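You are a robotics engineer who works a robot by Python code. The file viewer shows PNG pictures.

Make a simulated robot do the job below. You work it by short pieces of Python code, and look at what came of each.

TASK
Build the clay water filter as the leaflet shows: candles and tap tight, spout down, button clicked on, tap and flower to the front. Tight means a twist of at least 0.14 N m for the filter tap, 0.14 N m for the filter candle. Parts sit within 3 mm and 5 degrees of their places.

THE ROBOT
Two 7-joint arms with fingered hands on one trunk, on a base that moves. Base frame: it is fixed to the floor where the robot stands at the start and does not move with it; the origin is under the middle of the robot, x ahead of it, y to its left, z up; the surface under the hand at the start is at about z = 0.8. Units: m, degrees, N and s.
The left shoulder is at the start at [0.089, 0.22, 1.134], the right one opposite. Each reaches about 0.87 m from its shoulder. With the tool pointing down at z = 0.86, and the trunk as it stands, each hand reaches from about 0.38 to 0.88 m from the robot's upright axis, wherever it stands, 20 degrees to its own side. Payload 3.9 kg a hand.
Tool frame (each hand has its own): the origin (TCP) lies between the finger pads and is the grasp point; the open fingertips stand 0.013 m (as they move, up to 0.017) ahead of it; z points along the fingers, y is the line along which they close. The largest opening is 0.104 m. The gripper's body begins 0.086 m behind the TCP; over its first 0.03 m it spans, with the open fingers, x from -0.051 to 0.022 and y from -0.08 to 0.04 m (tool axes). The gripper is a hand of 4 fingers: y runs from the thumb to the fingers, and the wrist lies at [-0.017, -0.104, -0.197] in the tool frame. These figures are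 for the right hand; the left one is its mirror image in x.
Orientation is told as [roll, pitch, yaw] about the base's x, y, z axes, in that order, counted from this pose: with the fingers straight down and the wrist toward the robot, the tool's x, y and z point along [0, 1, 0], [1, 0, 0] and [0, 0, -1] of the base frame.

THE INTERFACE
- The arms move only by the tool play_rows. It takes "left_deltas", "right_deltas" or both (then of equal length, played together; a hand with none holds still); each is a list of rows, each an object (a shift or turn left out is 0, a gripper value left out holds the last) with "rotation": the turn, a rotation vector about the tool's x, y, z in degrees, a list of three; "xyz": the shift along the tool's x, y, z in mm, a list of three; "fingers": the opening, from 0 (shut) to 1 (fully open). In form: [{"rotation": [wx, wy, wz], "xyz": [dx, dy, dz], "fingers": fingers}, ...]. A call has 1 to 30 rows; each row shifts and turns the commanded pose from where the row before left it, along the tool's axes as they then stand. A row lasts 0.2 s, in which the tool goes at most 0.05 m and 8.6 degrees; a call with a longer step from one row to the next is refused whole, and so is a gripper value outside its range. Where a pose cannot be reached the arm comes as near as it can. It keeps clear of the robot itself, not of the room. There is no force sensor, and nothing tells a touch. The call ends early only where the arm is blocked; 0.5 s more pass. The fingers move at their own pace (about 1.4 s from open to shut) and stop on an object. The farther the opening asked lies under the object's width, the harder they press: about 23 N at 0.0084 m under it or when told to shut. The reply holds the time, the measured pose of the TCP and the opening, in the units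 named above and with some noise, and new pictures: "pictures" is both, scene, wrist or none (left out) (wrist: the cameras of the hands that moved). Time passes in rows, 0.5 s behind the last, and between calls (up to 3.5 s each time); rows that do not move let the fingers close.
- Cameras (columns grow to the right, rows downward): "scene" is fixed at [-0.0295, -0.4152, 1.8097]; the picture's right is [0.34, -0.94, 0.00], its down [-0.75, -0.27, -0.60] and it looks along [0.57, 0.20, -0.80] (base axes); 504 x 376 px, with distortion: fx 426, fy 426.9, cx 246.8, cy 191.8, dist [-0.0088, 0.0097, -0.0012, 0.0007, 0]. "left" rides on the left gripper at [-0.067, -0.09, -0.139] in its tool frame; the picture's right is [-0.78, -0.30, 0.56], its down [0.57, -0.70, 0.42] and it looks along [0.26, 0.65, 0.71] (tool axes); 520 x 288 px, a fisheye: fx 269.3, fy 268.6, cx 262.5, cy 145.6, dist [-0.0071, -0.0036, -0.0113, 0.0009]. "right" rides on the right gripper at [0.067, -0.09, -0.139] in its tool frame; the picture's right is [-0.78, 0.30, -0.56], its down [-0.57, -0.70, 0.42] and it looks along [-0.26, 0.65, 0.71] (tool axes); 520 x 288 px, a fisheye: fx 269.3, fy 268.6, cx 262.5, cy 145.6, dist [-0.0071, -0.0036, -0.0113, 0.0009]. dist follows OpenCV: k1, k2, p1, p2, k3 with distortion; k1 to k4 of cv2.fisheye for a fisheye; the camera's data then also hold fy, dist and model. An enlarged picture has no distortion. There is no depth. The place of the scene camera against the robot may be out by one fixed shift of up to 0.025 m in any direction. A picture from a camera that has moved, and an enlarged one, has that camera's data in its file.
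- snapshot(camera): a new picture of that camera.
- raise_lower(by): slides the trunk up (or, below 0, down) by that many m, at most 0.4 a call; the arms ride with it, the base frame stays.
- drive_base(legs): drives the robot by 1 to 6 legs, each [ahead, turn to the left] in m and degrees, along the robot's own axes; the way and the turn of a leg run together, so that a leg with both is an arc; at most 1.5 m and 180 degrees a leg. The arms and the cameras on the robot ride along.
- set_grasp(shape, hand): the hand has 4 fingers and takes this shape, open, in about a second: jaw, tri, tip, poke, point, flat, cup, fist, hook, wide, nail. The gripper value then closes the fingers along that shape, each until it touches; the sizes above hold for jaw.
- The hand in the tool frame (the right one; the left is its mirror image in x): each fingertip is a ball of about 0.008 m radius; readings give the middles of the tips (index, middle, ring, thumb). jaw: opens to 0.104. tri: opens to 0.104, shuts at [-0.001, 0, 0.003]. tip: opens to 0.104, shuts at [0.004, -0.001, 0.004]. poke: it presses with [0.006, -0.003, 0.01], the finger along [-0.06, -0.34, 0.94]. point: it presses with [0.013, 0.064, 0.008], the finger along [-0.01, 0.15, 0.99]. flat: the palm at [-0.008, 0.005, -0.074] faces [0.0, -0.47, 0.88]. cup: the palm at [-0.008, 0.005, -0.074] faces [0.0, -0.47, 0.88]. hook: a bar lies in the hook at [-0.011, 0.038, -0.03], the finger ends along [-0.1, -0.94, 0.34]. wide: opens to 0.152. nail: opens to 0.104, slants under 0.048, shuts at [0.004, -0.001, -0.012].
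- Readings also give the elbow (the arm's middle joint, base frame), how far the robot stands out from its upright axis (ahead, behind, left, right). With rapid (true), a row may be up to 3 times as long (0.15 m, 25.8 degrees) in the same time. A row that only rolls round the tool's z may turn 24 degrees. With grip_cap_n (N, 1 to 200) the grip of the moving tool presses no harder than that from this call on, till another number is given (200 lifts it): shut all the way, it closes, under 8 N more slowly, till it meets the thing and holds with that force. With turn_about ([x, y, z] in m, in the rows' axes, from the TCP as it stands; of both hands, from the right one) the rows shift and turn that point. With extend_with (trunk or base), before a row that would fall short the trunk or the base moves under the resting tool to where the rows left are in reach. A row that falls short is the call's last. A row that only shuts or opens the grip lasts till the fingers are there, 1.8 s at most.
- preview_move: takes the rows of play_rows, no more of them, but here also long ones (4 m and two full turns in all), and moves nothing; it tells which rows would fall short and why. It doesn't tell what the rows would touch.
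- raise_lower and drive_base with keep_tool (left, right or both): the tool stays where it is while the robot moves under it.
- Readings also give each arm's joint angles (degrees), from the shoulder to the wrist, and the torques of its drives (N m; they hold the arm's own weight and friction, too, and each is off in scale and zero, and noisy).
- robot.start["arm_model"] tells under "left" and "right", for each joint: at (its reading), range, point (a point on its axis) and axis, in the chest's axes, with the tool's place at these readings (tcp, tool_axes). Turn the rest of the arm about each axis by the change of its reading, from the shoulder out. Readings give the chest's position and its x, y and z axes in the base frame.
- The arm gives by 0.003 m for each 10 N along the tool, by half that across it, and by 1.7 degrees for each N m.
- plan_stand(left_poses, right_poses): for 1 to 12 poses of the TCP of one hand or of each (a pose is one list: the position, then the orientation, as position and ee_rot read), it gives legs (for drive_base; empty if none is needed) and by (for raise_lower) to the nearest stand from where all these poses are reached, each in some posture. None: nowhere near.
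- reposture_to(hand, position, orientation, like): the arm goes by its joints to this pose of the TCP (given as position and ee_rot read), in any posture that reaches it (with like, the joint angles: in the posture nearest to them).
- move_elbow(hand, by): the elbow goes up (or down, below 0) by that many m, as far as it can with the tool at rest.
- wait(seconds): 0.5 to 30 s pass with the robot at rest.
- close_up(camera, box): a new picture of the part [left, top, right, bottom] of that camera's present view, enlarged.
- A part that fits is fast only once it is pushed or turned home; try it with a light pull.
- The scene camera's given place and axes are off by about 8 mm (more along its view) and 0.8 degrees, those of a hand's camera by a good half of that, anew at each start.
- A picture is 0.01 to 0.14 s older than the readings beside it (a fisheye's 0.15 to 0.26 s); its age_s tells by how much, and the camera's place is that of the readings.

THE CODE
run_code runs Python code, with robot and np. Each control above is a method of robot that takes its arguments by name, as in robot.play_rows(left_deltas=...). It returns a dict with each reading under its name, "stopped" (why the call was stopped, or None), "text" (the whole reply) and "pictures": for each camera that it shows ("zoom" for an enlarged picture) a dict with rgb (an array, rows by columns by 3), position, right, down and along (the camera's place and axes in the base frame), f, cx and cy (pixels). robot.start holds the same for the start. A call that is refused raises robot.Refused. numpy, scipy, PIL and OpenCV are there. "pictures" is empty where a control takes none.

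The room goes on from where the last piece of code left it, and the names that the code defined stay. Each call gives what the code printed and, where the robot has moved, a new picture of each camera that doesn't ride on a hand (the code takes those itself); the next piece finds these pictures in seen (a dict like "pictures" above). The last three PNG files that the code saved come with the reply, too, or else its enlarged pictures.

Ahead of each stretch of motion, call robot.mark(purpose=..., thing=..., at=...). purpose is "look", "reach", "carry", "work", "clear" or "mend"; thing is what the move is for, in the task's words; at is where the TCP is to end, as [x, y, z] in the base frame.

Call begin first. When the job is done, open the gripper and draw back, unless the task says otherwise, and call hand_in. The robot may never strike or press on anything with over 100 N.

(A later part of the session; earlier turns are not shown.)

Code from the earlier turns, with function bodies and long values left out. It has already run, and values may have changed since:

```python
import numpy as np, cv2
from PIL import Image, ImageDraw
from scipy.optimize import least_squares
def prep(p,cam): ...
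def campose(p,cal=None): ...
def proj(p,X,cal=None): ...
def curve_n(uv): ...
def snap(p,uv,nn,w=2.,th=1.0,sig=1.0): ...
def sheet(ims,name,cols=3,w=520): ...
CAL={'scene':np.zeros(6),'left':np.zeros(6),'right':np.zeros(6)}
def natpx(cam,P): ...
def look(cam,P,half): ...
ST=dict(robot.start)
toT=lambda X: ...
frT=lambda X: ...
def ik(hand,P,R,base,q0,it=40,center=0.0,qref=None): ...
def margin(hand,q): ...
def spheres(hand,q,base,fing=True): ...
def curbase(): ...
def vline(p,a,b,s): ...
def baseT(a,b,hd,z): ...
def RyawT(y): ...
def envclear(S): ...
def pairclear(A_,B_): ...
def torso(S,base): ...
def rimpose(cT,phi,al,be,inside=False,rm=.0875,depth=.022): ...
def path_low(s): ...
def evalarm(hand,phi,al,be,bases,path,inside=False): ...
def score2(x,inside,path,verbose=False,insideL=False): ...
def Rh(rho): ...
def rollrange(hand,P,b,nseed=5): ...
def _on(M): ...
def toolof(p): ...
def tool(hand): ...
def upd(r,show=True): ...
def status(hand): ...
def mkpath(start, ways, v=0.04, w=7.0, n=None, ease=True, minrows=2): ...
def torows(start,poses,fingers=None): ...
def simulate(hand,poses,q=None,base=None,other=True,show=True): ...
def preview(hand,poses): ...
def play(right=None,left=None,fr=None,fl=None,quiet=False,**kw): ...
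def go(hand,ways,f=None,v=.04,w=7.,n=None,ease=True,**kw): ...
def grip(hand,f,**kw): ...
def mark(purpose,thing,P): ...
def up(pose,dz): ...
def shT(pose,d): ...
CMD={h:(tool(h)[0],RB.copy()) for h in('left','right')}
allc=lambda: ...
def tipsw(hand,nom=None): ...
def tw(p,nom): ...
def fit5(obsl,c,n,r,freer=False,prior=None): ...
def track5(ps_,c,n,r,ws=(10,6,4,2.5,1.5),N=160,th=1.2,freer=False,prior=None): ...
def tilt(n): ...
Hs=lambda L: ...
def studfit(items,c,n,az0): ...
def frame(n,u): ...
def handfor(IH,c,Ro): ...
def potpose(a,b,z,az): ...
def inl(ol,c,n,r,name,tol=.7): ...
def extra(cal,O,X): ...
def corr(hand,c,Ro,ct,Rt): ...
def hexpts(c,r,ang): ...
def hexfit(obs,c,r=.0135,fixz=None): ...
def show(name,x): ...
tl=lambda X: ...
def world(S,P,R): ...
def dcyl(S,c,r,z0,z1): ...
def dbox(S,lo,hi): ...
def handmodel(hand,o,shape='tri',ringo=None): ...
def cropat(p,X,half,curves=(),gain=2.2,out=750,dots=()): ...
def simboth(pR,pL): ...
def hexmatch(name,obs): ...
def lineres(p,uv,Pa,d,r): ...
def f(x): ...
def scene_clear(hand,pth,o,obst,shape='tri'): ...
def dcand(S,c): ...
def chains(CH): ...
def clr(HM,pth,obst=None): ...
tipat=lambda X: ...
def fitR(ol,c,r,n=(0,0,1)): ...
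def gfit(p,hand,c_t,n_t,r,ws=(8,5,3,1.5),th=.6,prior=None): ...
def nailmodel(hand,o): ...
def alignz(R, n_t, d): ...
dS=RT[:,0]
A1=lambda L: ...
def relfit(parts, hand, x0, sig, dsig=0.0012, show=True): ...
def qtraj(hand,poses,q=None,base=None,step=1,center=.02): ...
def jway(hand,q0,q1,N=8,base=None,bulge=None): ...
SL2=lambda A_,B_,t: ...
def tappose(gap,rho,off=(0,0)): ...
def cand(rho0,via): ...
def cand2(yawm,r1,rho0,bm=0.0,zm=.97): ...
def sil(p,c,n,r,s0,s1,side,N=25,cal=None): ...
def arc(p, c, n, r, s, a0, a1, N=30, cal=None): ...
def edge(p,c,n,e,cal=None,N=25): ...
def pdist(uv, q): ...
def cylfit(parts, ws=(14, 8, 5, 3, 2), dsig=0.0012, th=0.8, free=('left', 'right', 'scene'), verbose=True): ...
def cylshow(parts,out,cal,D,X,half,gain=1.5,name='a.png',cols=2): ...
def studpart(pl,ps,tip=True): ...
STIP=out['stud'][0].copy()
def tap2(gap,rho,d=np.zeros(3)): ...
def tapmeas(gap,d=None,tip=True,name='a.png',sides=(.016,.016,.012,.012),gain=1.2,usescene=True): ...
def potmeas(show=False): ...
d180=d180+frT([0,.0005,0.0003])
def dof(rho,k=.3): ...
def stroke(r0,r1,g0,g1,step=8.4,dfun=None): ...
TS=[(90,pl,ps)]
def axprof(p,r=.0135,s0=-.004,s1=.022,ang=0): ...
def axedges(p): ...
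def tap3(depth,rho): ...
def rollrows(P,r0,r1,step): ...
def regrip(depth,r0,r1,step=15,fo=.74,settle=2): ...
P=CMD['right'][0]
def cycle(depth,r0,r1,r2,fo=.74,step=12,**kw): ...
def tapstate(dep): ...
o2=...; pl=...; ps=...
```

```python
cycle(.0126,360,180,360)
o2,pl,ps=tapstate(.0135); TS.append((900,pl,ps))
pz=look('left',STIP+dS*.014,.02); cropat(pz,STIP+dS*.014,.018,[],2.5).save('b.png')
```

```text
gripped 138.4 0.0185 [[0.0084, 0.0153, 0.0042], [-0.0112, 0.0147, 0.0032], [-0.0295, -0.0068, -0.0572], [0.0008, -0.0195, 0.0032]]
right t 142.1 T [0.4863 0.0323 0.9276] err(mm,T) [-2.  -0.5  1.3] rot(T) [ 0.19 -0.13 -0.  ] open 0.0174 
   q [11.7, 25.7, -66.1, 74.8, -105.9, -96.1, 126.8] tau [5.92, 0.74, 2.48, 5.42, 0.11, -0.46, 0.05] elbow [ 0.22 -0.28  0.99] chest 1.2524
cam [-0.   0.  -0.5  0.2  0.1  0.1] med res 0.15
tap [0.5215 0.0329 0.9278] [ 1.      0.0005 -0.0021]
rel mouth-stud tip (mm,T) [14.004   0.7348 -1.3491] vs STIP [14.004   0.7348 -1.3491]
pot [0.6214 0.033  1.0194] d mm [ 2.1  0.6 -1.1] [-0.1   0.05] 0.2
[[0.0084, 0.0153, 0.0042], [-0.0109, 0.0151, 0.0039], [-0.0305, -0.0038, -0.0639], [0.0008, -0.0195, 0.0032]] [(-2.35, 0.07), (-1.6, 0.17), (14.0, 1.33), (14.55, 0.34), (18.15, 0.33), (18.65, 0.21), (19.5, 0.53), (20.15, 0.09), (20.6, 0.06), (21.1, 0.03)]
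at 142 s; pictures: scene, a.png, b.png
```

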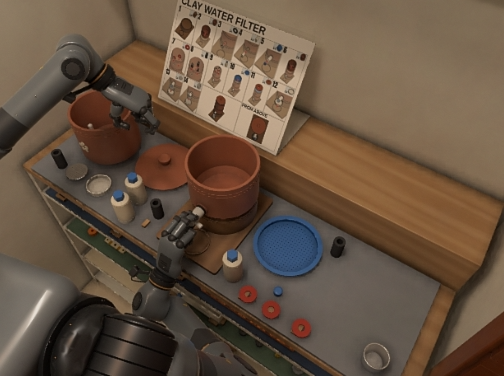

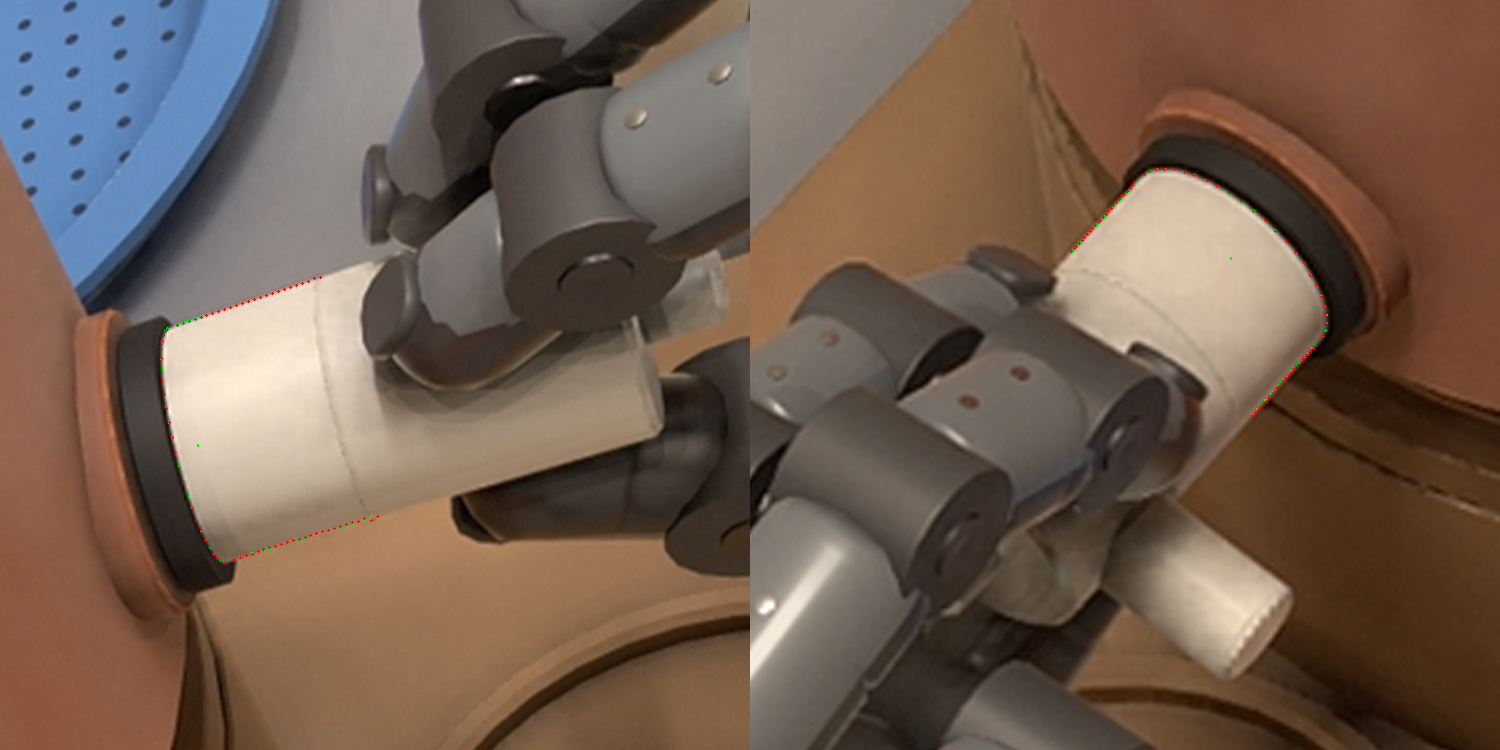

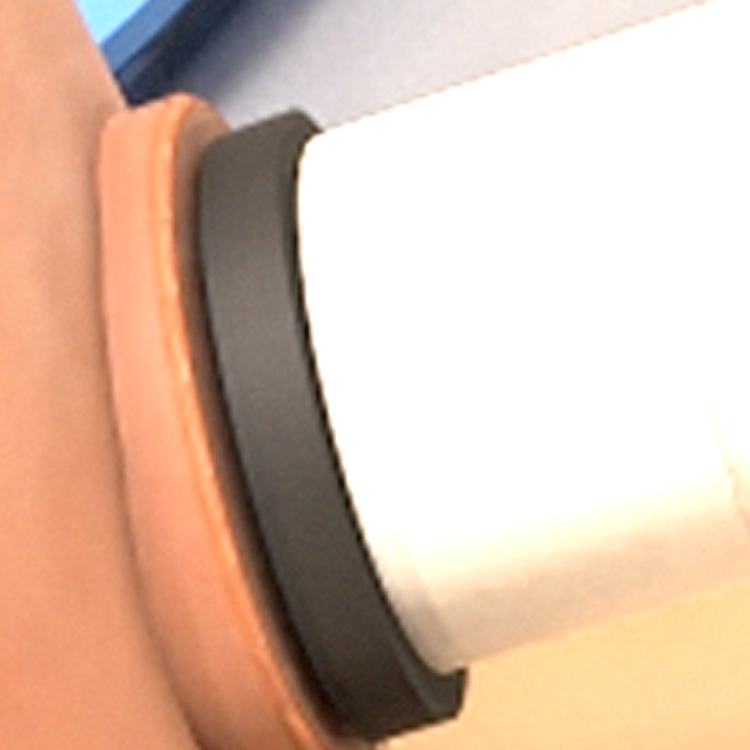

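```python
def spdir(th): # clockwise from down as seen from the front
    t=np.radians(th); return frT([0,np.sin(t),-np.cos(t)])
def spoutfit(th0,dep,pics,name='b.png',L=.030,rsp=.0055,s=-.035,ends=True,ws=(10,6,4,3,2),rng=(.016,.028),free=(1,1,1)):
    M=STIP+dS*dep
    # pics: list of (p,[edges]) ; body edges anchor each picture's own 2D shift
    def model(x,p,i,N=25):
        u=spdir(x[0]); c=M+dS*(s+x[1]/1000); Ls=L+x[2]/1000; r=rsp+x[3]/1000
        E=[sil(p,c,u,r,*rng,1,N),sil(p,c,u,r,*rng,-1,N)]
        o=campose(p)[0]; front=(o-c)@u>Ls
        E.append(arc(p,c,u,r-.0005,Ls,*((105,255) if front else (-75,75)),N=N))
        E+=[sil(p,M,dS,.0129,-.012,-.002,1,N),sil(p,M,dS,.0129,-.012,-.002,-1,N),arc(p,M,dS,.0129,0,-70,70,N=N)]
        return [proj(p,e)+x[4+2*i:6+2*i] for e in E]
    x=np.r_[th0,0,0,0,np.zeros(2*len(pics))]
    for w in ws:
        D=[[snap(p,uv,curve_n(uv),w,.8) if j in use else np.zeros((0,2)) for j,uv in enumerate(model(x,p,i))] for i,(p,use) in enumerate(pics)]
        def f(x): return np.concatenate([[(x[0]-th0)/20,x[1]/(.01+free[0]),x[2]/(.01+free[1]),x[3]/(.01+free[2]*.5)],x[4:]/10]+[pdist(uv,q)/1.5 for i,(p,use) in enumerate(pics) for uv,q in zip(model(x,p,i,60),D[i]) if len(q)>2])
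        r=least_squares(f,x,loss='cauchy',f_scale=max(.7,w/5)); x=r.x
    print('spout angle %.1f'%x[0],np.round(x[1:],2),'+-',round(float(np.sqrt(np.linalg.inv(r.jac.T@r.jac)[0,0])),2))
    ims=[]
    for i,(p,use) in enumerate(pics):
        ims.append(cropat(p,M-dS*.025,.042,[],1.4,dots=[np.vstack([uv for j,uv in enumerate(model(x,p,i)) if j in use])]))
    sheet(ims,name,2,750); return x
x=spoutfit(270,.0131,[(ps,range(6))],free=(1,0,1))
x=spoutfit(90,.0124,[(TS[-2][1],range(6))],free=(1,1,1),name='a.png')
am=robot.start['arm_model']['right']; print(str(am)[:900])
```

```text
spout angle 283.6 [ 2.   -0.    0.24  0.05 -0.68] +- 3.03
spout angle 107.2 [-1.65  0.33  1.17 -1.82  7.89] +- 1.93
{'at': [52.34, 80.21, -12.41, 119.45, 79.78, -97.51, 45.65], 'range': [[-66.0, 170.0], [-23.0, 147.0], [-147.0, 147.0], [2.0, 144.0], [-164.0, 164.0], [-115.0, 115.0], [-172.0, 172.0]], 'point': [[0.0698, -0.1535, 0.0001], [0.0861, -0.2206, 0.0077], [0.1172, -0.3016, 0.0076], [0.2122, -0.4819, 0.0252], [0.2843, -0.4246, 0.0908], [0.4295, -0.3034, 0.2381], [0.4626, -0.3034, 0.1942]], 'axis': [[-0.0001, -0.9553, 0.2956], [-0.6108, -0.234, -0.7564], [0.3592, -0.9333, -0.0014], [-0.5579, -0.2159, 0.8014], [0.4749, 0.7088, 0.5215], [0.5709, -0.6992, 0.4304], [0.6019, -0.0001, -0.7986]], 'slides': [False, False, False, False, False, False, False], 'tcp': [0.534, -0.2866, 0.0416], 'tool_axes': [[0.0002, 1.0, 0.0], [1.0, -0.0002, 0.0001], [0.0001, 0.0, -1.0]]}
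at 142 s; pictures: b.png, a.png
```

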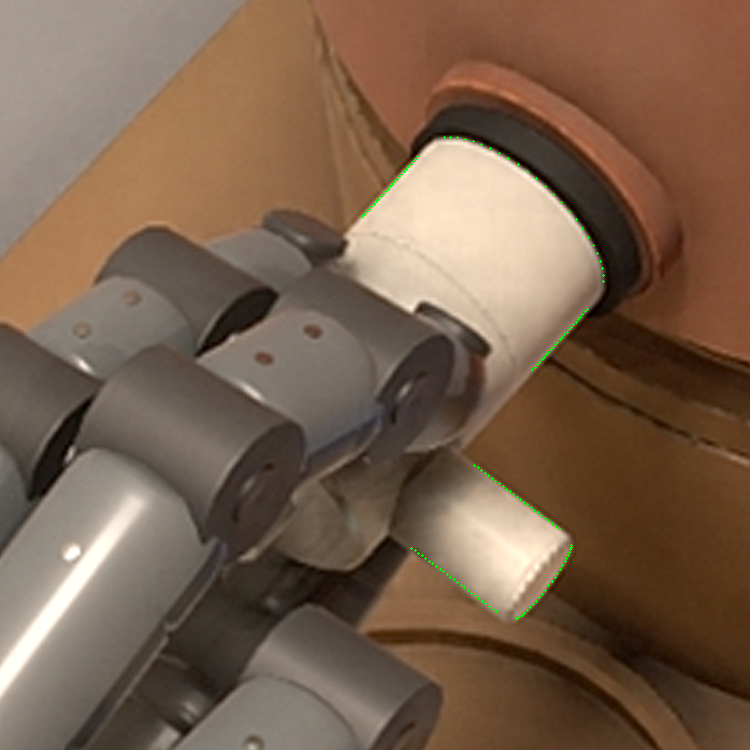

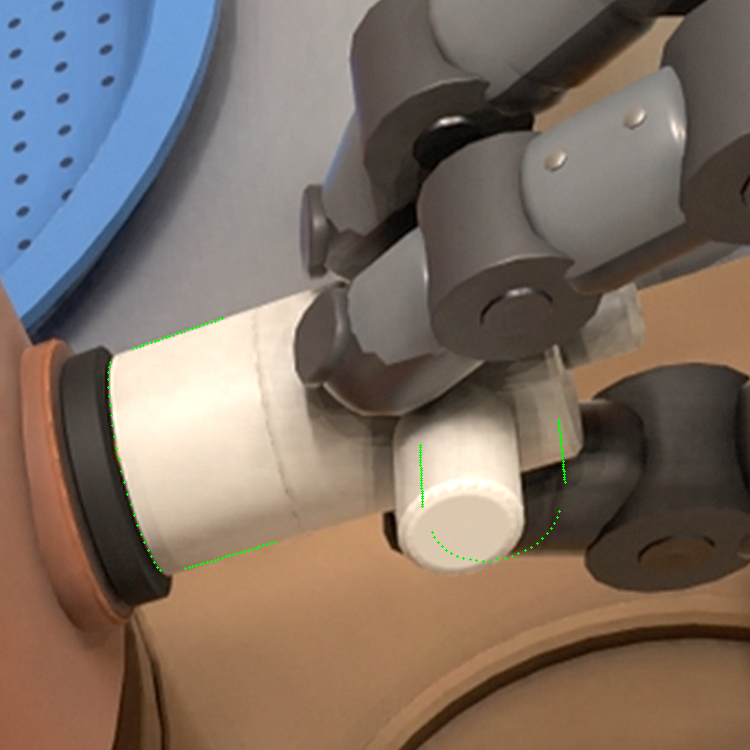

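```python
x=spoutfit(185,.0087,[(TS[0][1],range(6)),(TS[0][2],range(6))],s=-.032,rsp=.006,free=(2,2,1),name='a.png',rng=(.018,.027))
SPG=dict(s=-.032+x[1]/1000,L=.030+x[2]/1000,rsp=.006+x[3]/1000); print(SPG)
x=spoutfit(275,.0131,[(ps,range(6))],free=(0,0,0),**SPG)
x=spoutfit(100,.0124,[(TS[-2][1],range(6))],free=(0,0,0),name='c.png',rng=(.022,.027),**SPG)
```

```text
spout angle 189.7 [-1.19 -0.18 -0.02 -1.12  3.64 -1.61 -1.93] +- 0.35
{'s': np.float64(-0.03319440883132269), 'L': np.float64(0.029821717387048776), 'rsp': np.float64(0.005980281187041036)}
spout angle 283.0 [ 0.    0.   -0.    0.14 -0.61] +- 1.08
spout angle 105.6 [ 0.    0.   -0.   -1.97  7.94] +- 0.29
at 142 s; pictures: a.png, b.png, c.png
```

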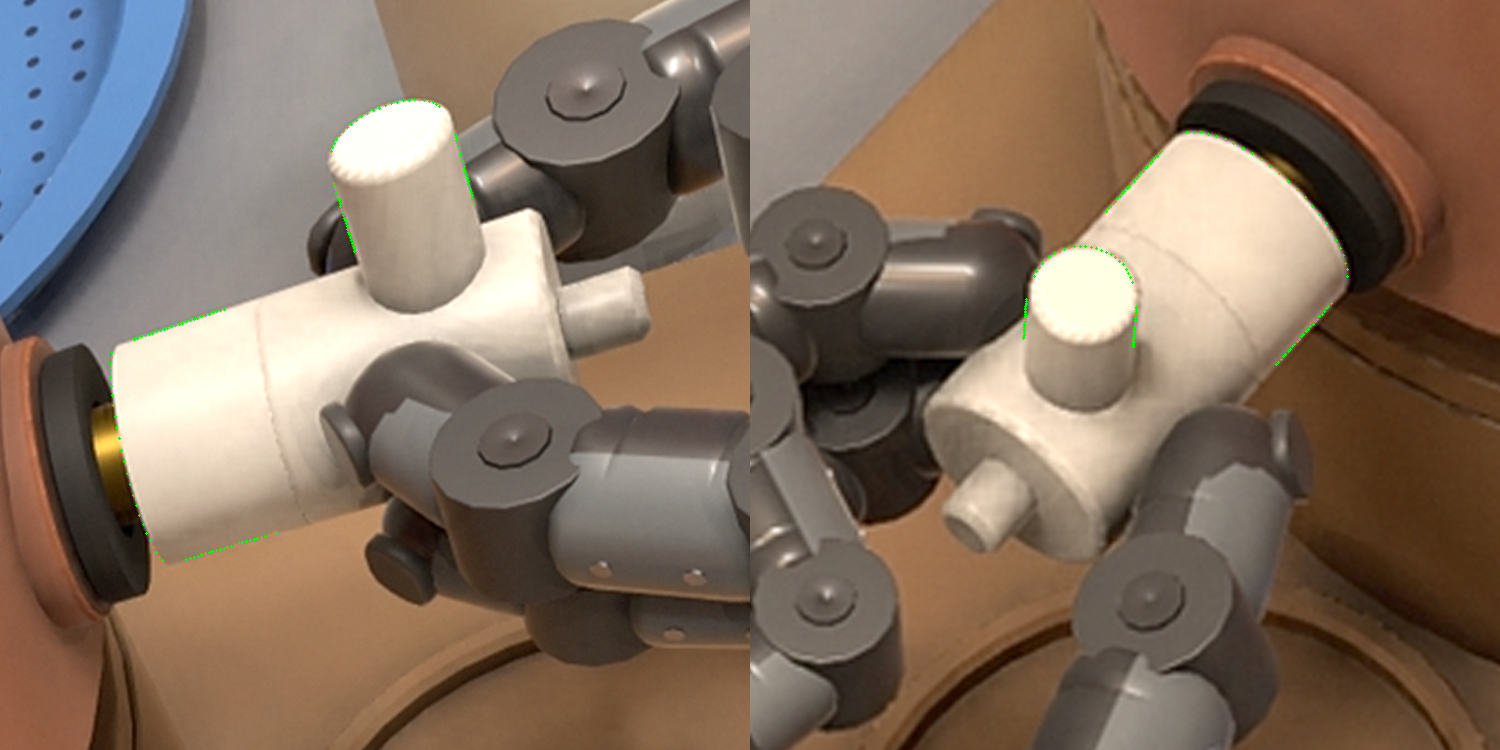

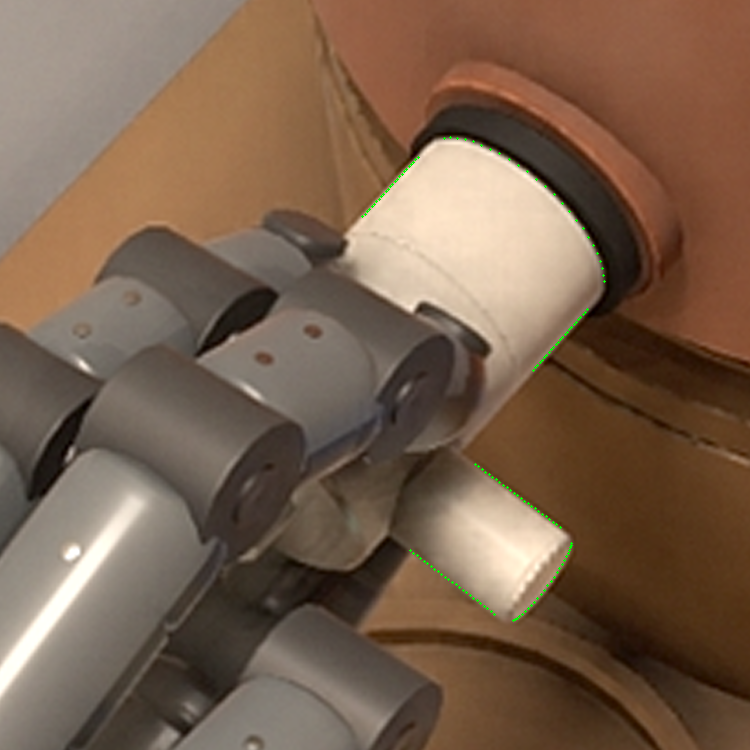

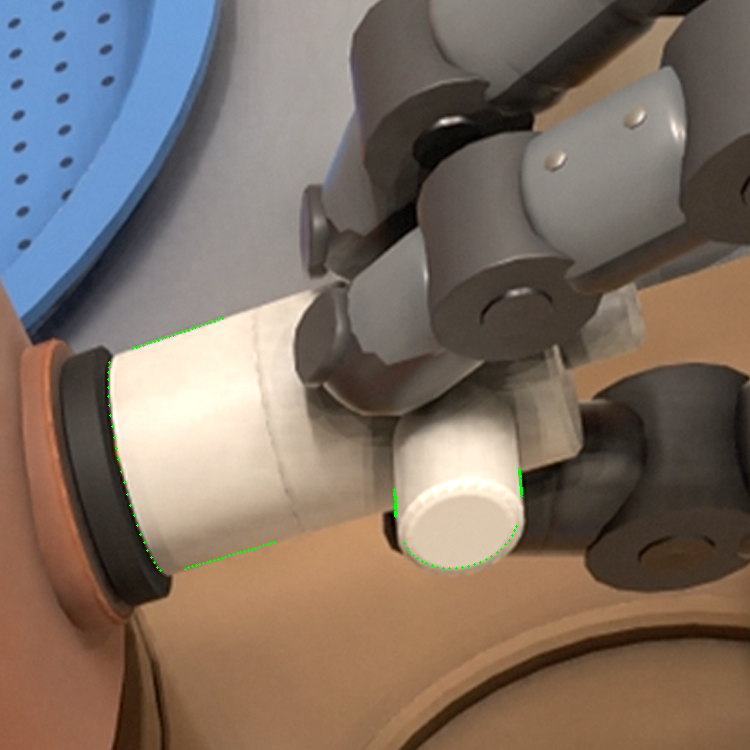

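```python
cycle(.0133,360,190,263,step=9)
o2,pl,ps=tapstate(.0143)
pr=look('right',STIP-dS*.012,.055)
sheet([cropat(p,STIP-dS*.012,.05,[],1.4) for p in (pl,ps,pr)],'a.png',2,750)
pz=look('left',STIP+dS*.014,.02); cropat(pz,STIP+dS*.014,.018,[],2.5).save('b.png')
```

```text
gripped 148.5 0.0167 [[0.0079, 0.0151, 0.0054], [-0.0109, 0.0151, 0.0039], [-0.0296, -0.0071, -0.0563], [-0.0009, -0.0197, 0.0037]]
right t 151.5 T [0.4868 0.0335 0.9261] err(mm,T) [-2.2  0.7 -0.2] rot(T) [-0.19  0.11  0.04] open 0.0147 
   q [9.6, 52.6, -66.5, 111.5, -78.4, -44.4, 23.3] tau [4.94, 3.67, 3.68, 5.91, -0.19, -0.65, 0.09] elbow [ 0.23 -0.39  1.06] chest 1.2529
cam [-0.   0.  -0.4  0.2  0.1  0.1] med res 0.14
tap [0.5219 0.0329 0.9278] [ 1.      0.0007 -0.0011]
rel mouth-stud tip (mm,T) [14.3354  0.7919 -1.4178] vs STIP [14.3354  0.7919 -1.4178]
pot [0.6214 0.0331 1.0193] d mm [ 2.1  0.7 -1.2] [-0.1   0.06] 0.2
[[0.0079, 0.0151, 0.0054], [-0.0114, 0.0134, 0.0041], [-0.0302, -0.0053, -0.064], [-0.0009, -0.0197, 0.0037]] [(-2.05, 0.07), (-1.4, 0.1), (14.25, 1.24), (14.75, 0.15), (18.1, 0.34), (18.65, 0.25), (19.5, 0.52), (20.1, 0.08), (20.55, 0.07), (21.1, 0.04)]
at 152 s; pictures: scene, a.png, b.png
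```

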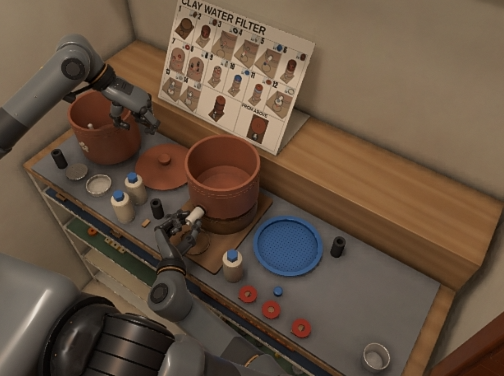

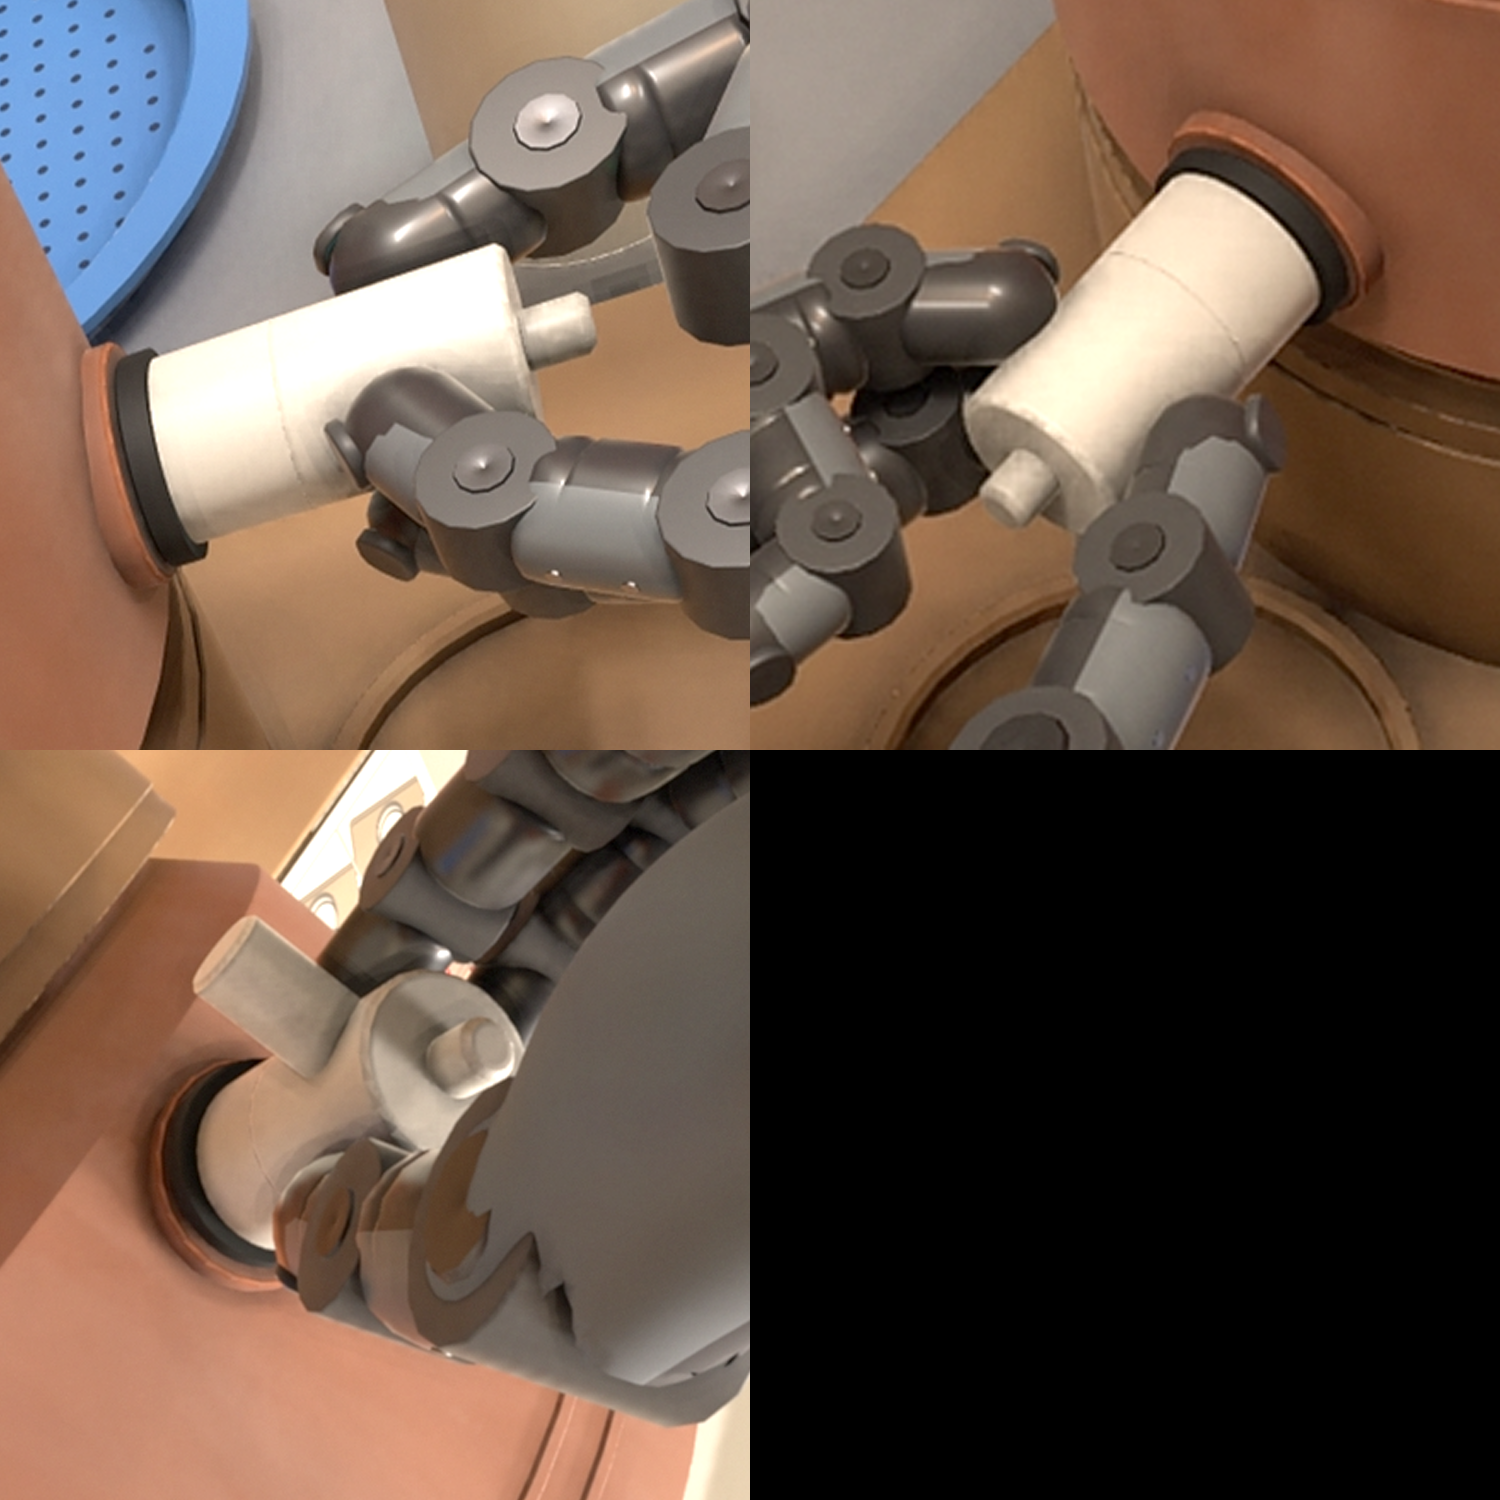

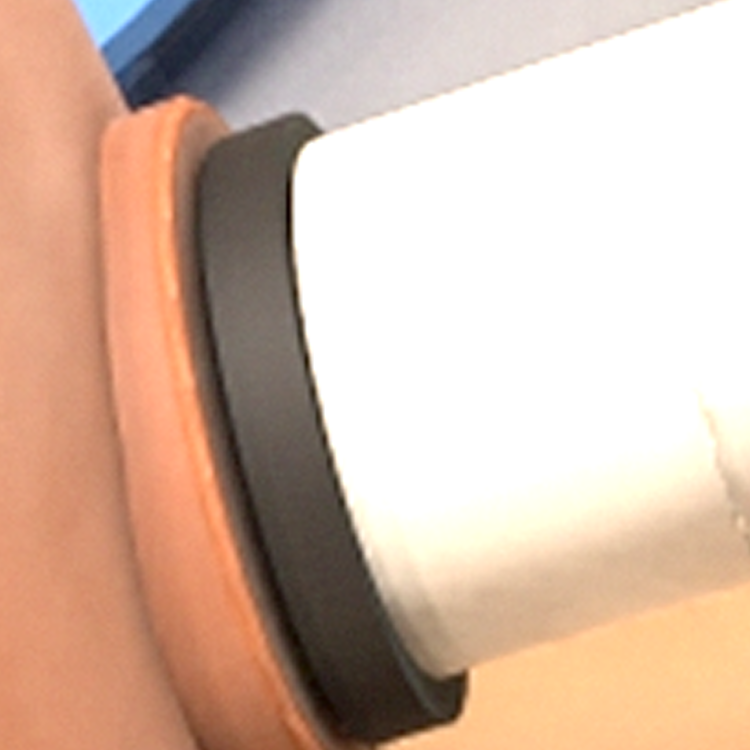

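```python
def spout_r(th0,name='a.png'):
    pr=look('right',STIP-dS*.012,.055)
    parts={'tap':dict(c=STIP+dS*.0135,n=dS,sp=.01,sn=.01,E=[(pr,[('s',.013,-.025,-.001,1),('a',.013,0,-60,85),('a',.0127,-.043,-60,110)])])}
    out,cal,D=cylfit(parts,ws=(14,8,5,3,2),free=('right',),dsig=.003,verbose=False)
    old=dict(CAL); CAL.update(cal)
    try:
        x=spoutfit(th0,.0135,[(pr,(0,1,2,3,5))],free=(.3,.3,0),rng=(.017,.028),name=name,ws=(14,8,4,3,2),**SPG)
    finally: CAL.update(old)
    print('cam shift',np.round((cal['right']-CAL['right'])[:3]*1000,1)); return x,pr,(parts,out,cal,D)
x,pr,q=spout_r(357); cylshow(*q,STIP-dS*.012,.045,1.4,'b.png')
```

```text
spout angle 356.9 [ 2.07 -0.64 -0.41 -0.73  0.03] +- 1.03
cam shift [-1.1  4.4 10.1]
at 152 s; pictures: a.png, b.png
```

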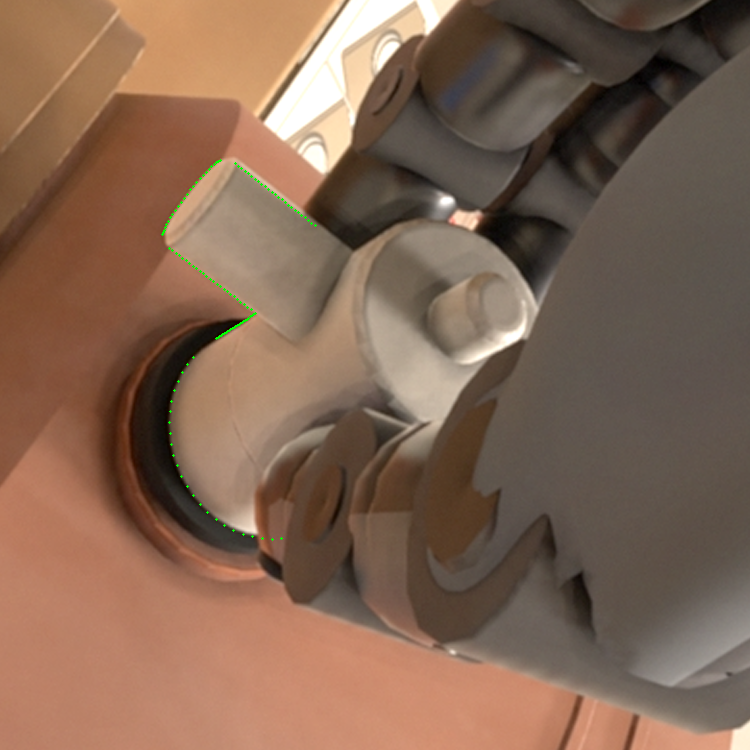

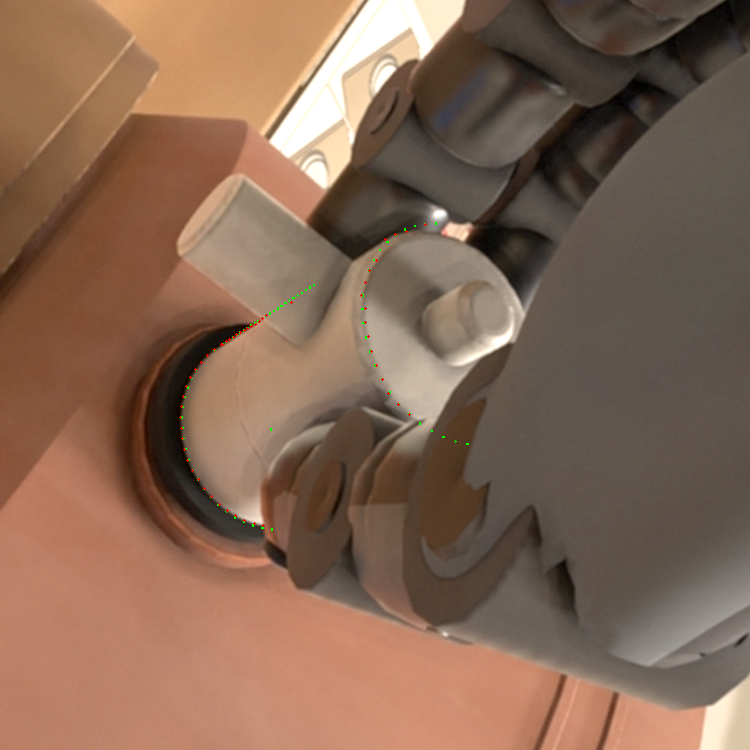

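```python
def inhand_pic():
    return prep(robot.close_up(camera='right',box=BOXR)['pictures']['zoom'],'right')
(u,v),_=natpx('right',STIP-dS*.02); BOXR=[float(u-60),float(v-70),float(u+60),float(v+50)]
A0=inhand_pic()
P=CMD['right'][0]; mark('work','filter tap',P)
play(right=[(P,Rh(266)),(P,Rh(269))])
A1=inhand_pic(); print(ST['right_fingertips'])
def cmp2(A,B,name,g=1.5):
    a=np.asarray(A['rgb'],float).mean(2);b=np.asarray(B['rgb'],float).mean(2)
    im=np.stack([a,b,b],-1); Image.fromarray(np.clip(im*g,0,255).astype(np.uint8)).resize((1040,1040),Image.LANCZOS).save(name)
cmp2(A0,A1,'a.png')
x,pr,q=spout_r(362,'b.png')
```

```text
right t 152.7 T [0.4885 0.0331 0.9267] err(mm,T) [-0.4  0.3  0.4] rot(T) [-0.31 -0.11  0.11] open 0.0157 
   q [9.8, 52.4, -66.4, 109.5, -84.7, -45.7, 33.7] tau [4.77, 4.17, 3.82, 5.38, -0.1, -0.74, 0.09] elbow [ 0.23 -0.39  1.06] chest 1.2526
[[0.0079, 0.0151, 0.0054], [-0.0108, 0.014, 0.0025], [-0.0302, -0.0053, -0.064], [0.0007, -0.019, 0.0028]]
spout angle 365.8 [ 2.74 -0.72 -0.   -0.66 -0.01] +- 0.83
cam shift [-0.2  3.   9.1]
at 153 s; pictures: scene, a.png, b.png
```

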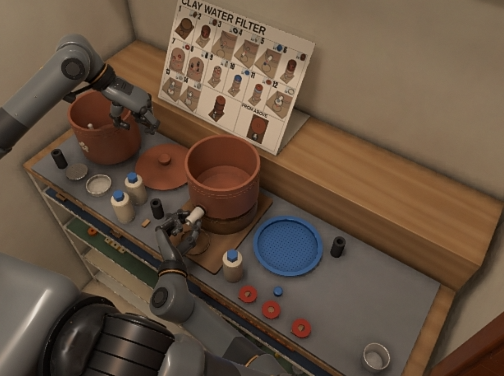

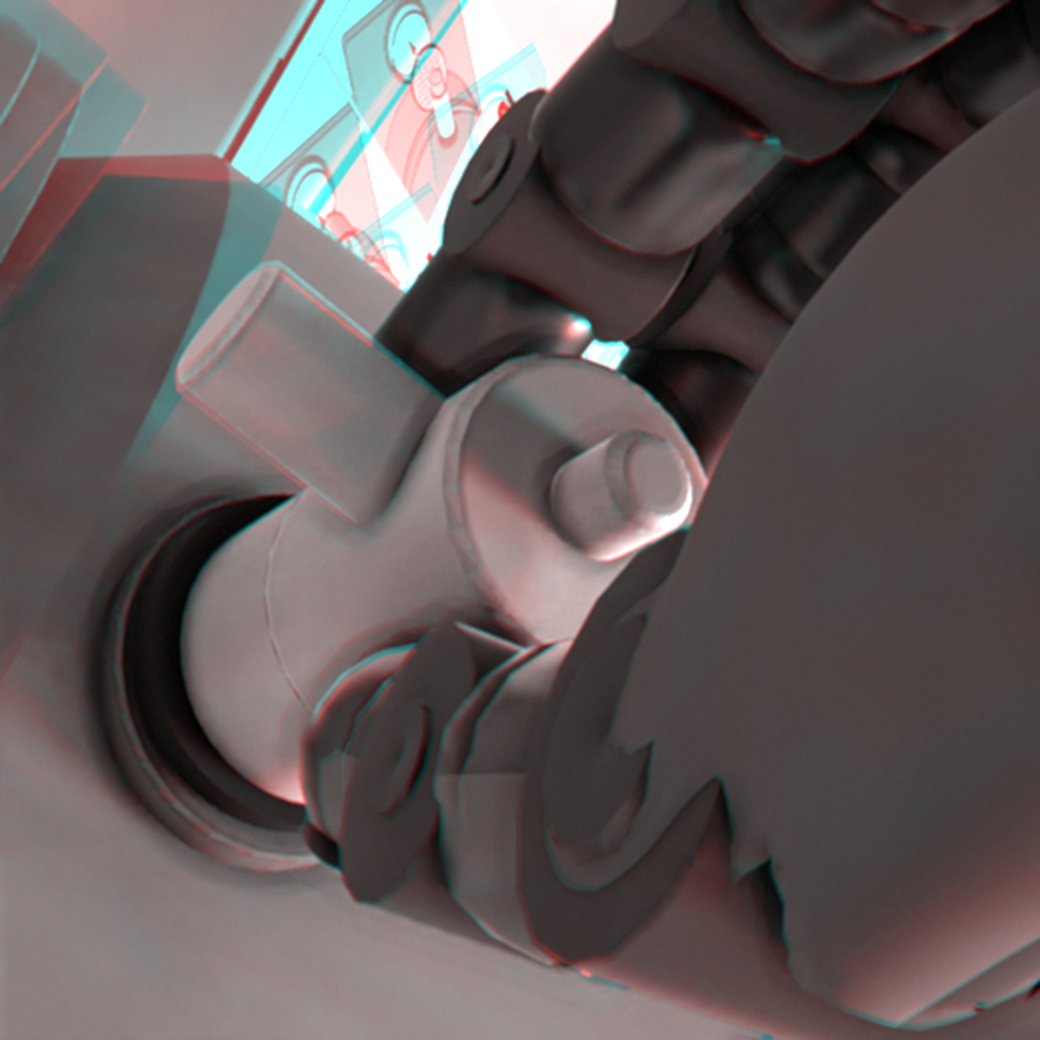

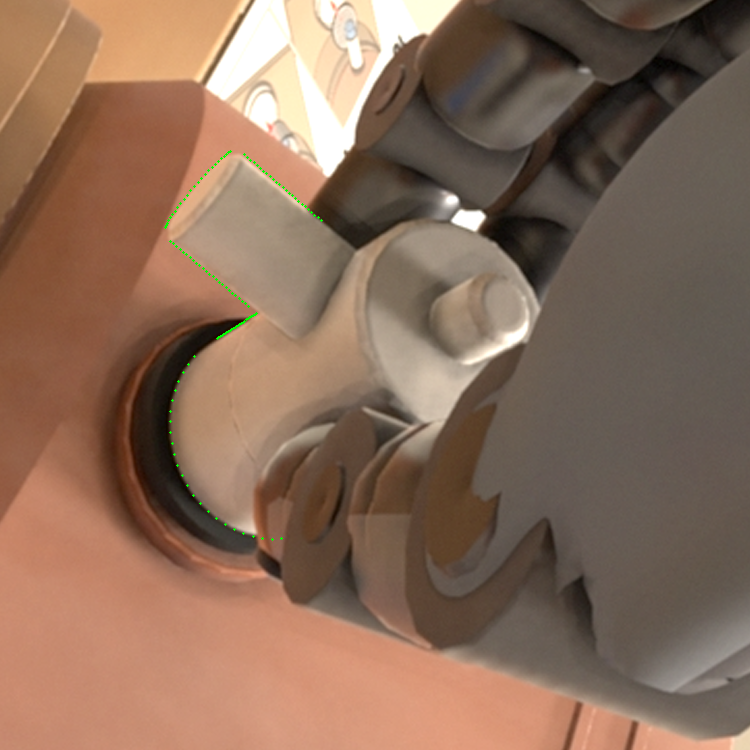

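```python
play(right=[(P,Rh(273)),(P,Rh(277)),(P,Rh(281))])
A2=inhand_pic(); print(ST['right_fingertips'])
cmp2(A0,A2,'a.png')
o2,pl,ps=tapstate(.0143)
cmp2(A0,A2,'a.png')
```

```text
right t 153.8 T [0.4881 0.0334 0.927 ] err(mm,T) [-0.9  0.6  0.7] rot(T) [-0.18 -0.1   0.07] open 0.0157 
   q [10.7, 51.3, -67.0, 105.4, -94.2, -50.8, 51.9] tau [5.46, 3.77, 3.35, 5.88, -0.07, -0.91, 0.07] elbow [ 0.24 -0.38  1.06] chest 1.2526
[[0.0079, 0.0151, 0.0054], [-0.0108, 0.014, 0.0025], [-0.0302, -0.0053, -0.064], [0.0007, -0.019, 0.0028]]
cam [-0.1  0.  -0.3  0.1  0.1  0.1] med res 0.15
tap [0.5218 0.0328 0.9278] [ 1.      0.0017 -0.002 ]
rel mouth-stud tip (mm,T) [14.2745  0.6671 -1.3516] vs STIP [14.2745  0.6671 -1.3516]
pot [0.6212 0.033  1.0194] d mm [ 2.   0.6 -1.1] [-0.12  0.1 ] 0.15
[[0.0079, 0.0151, 0.0054], [-0.0108, 0.014, 0.0025], [-0.0302, -0.0053, -0.064], [0.0007, -0.019, 0.0028]] [(-3.75, 0.04), (-2.15, 0.08), (-1.5, 0.14), (14.1, 1.13), (14.6, 0.12), (17.95, 0.32), (18.45, 0.24), (19.25, 0.49), (19.9, 0.1), (20.35, 0.07), (21.3, 0.03)]
at 154 s; pictures: scene, a.png
```

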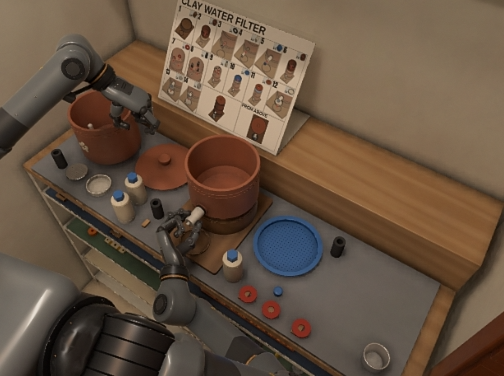

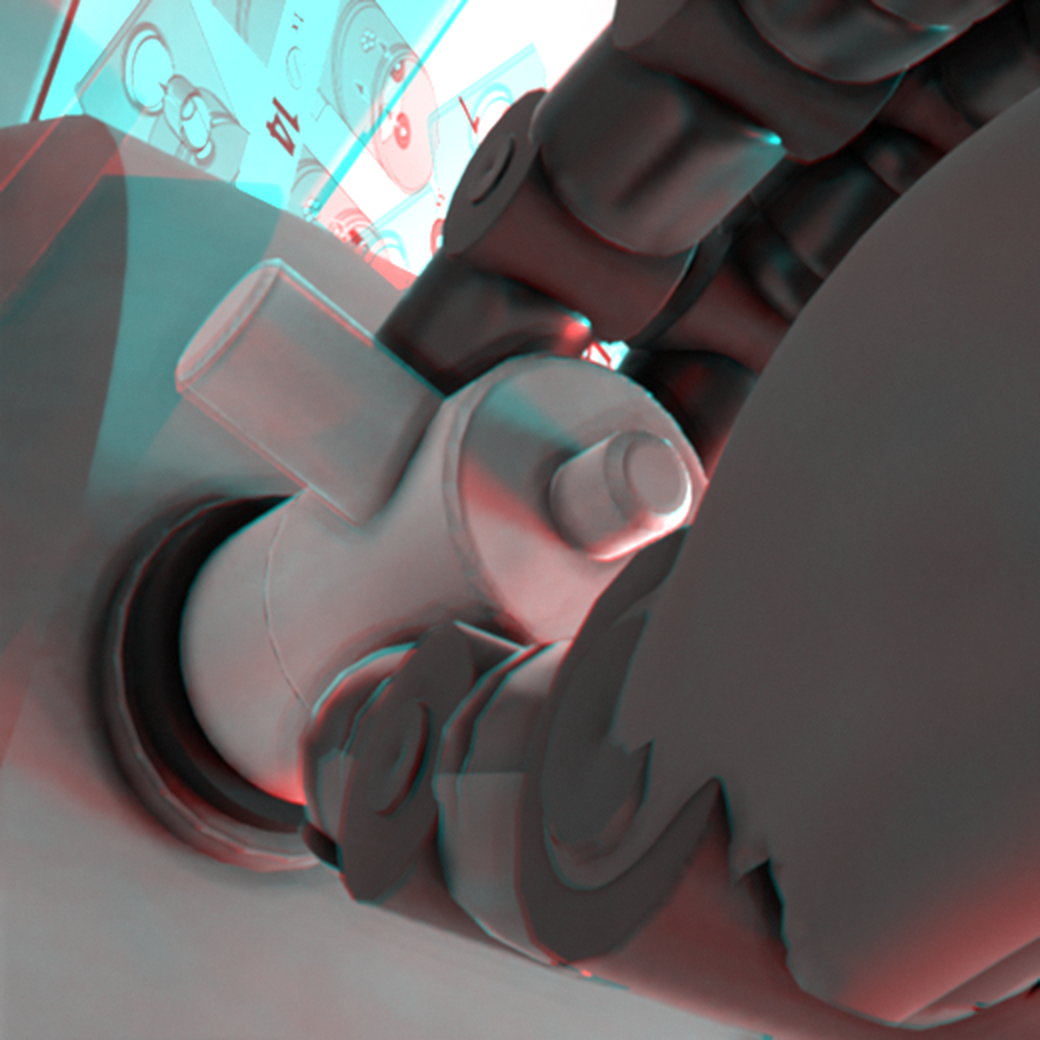

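```python
play(right=rollrows(P,281,325,8))
A3=inhand_pic(); print(ST['right_fingertips'])
o2,pl,ps=tapstate(.0143)
cmp2(A0,A3,'b.png')
```

```text
right t 155.8 T [0.4875 0.0334 0.9284] err(mm,T) [-1.4  0.6  2.2] rot(T) [ 0.19 -0.27  0.34] open 0.0157 
   q [11.8, 39.0, -68.0, 87.7, -108.6, -77.5, 98.1] tau [4.07, 2.59, 2.12, 4.81, 0.2, -0.63, 0.07] elbow [ 0.23 -0.33  1.02] chest 1.2526
[[0.0079, 0.0151, 0.0054], [-0.0108, 0.014, 0.0025], [-0.0302, -0.0053, -0.064], [0.0007, -0.019, 0.0028]]
cam [-0.1  0.1 -0.5  0.2  0.1  0.1] med res 0.12
tap [0.5219 0.0327 0.9278] [ 1.      0.0037 -0.0031]
rel mouth-stud tip (mm,T) [14.407   0.5361 -1.4291] vs STIP [14.407   0.5361 -1.4291]
pot [0.6212 0.033  1.0193] d mm [ 2.   0.6 -1.2] [-0.09  0.07] 0.16
[[0.0079, 0.0151, 0.0054], [-0.0108, 0.014, 0.0025], [-0.0302, -0.0053, -0.064], [0.0007, -0.019, 0.0028]] [(-1.95, 0.08), (-1.3, 0.13), (13.4, 0.03), (14.25, 1.15), (14.8, 0.13), (18.1, 0.3), (18.6, 0.24), (19.25, 0.53), (19.85, 0.1), (20.3, 0.07), (21.5, 0.03)]
at 156 s; pictures: scene, a.png, b.png
```

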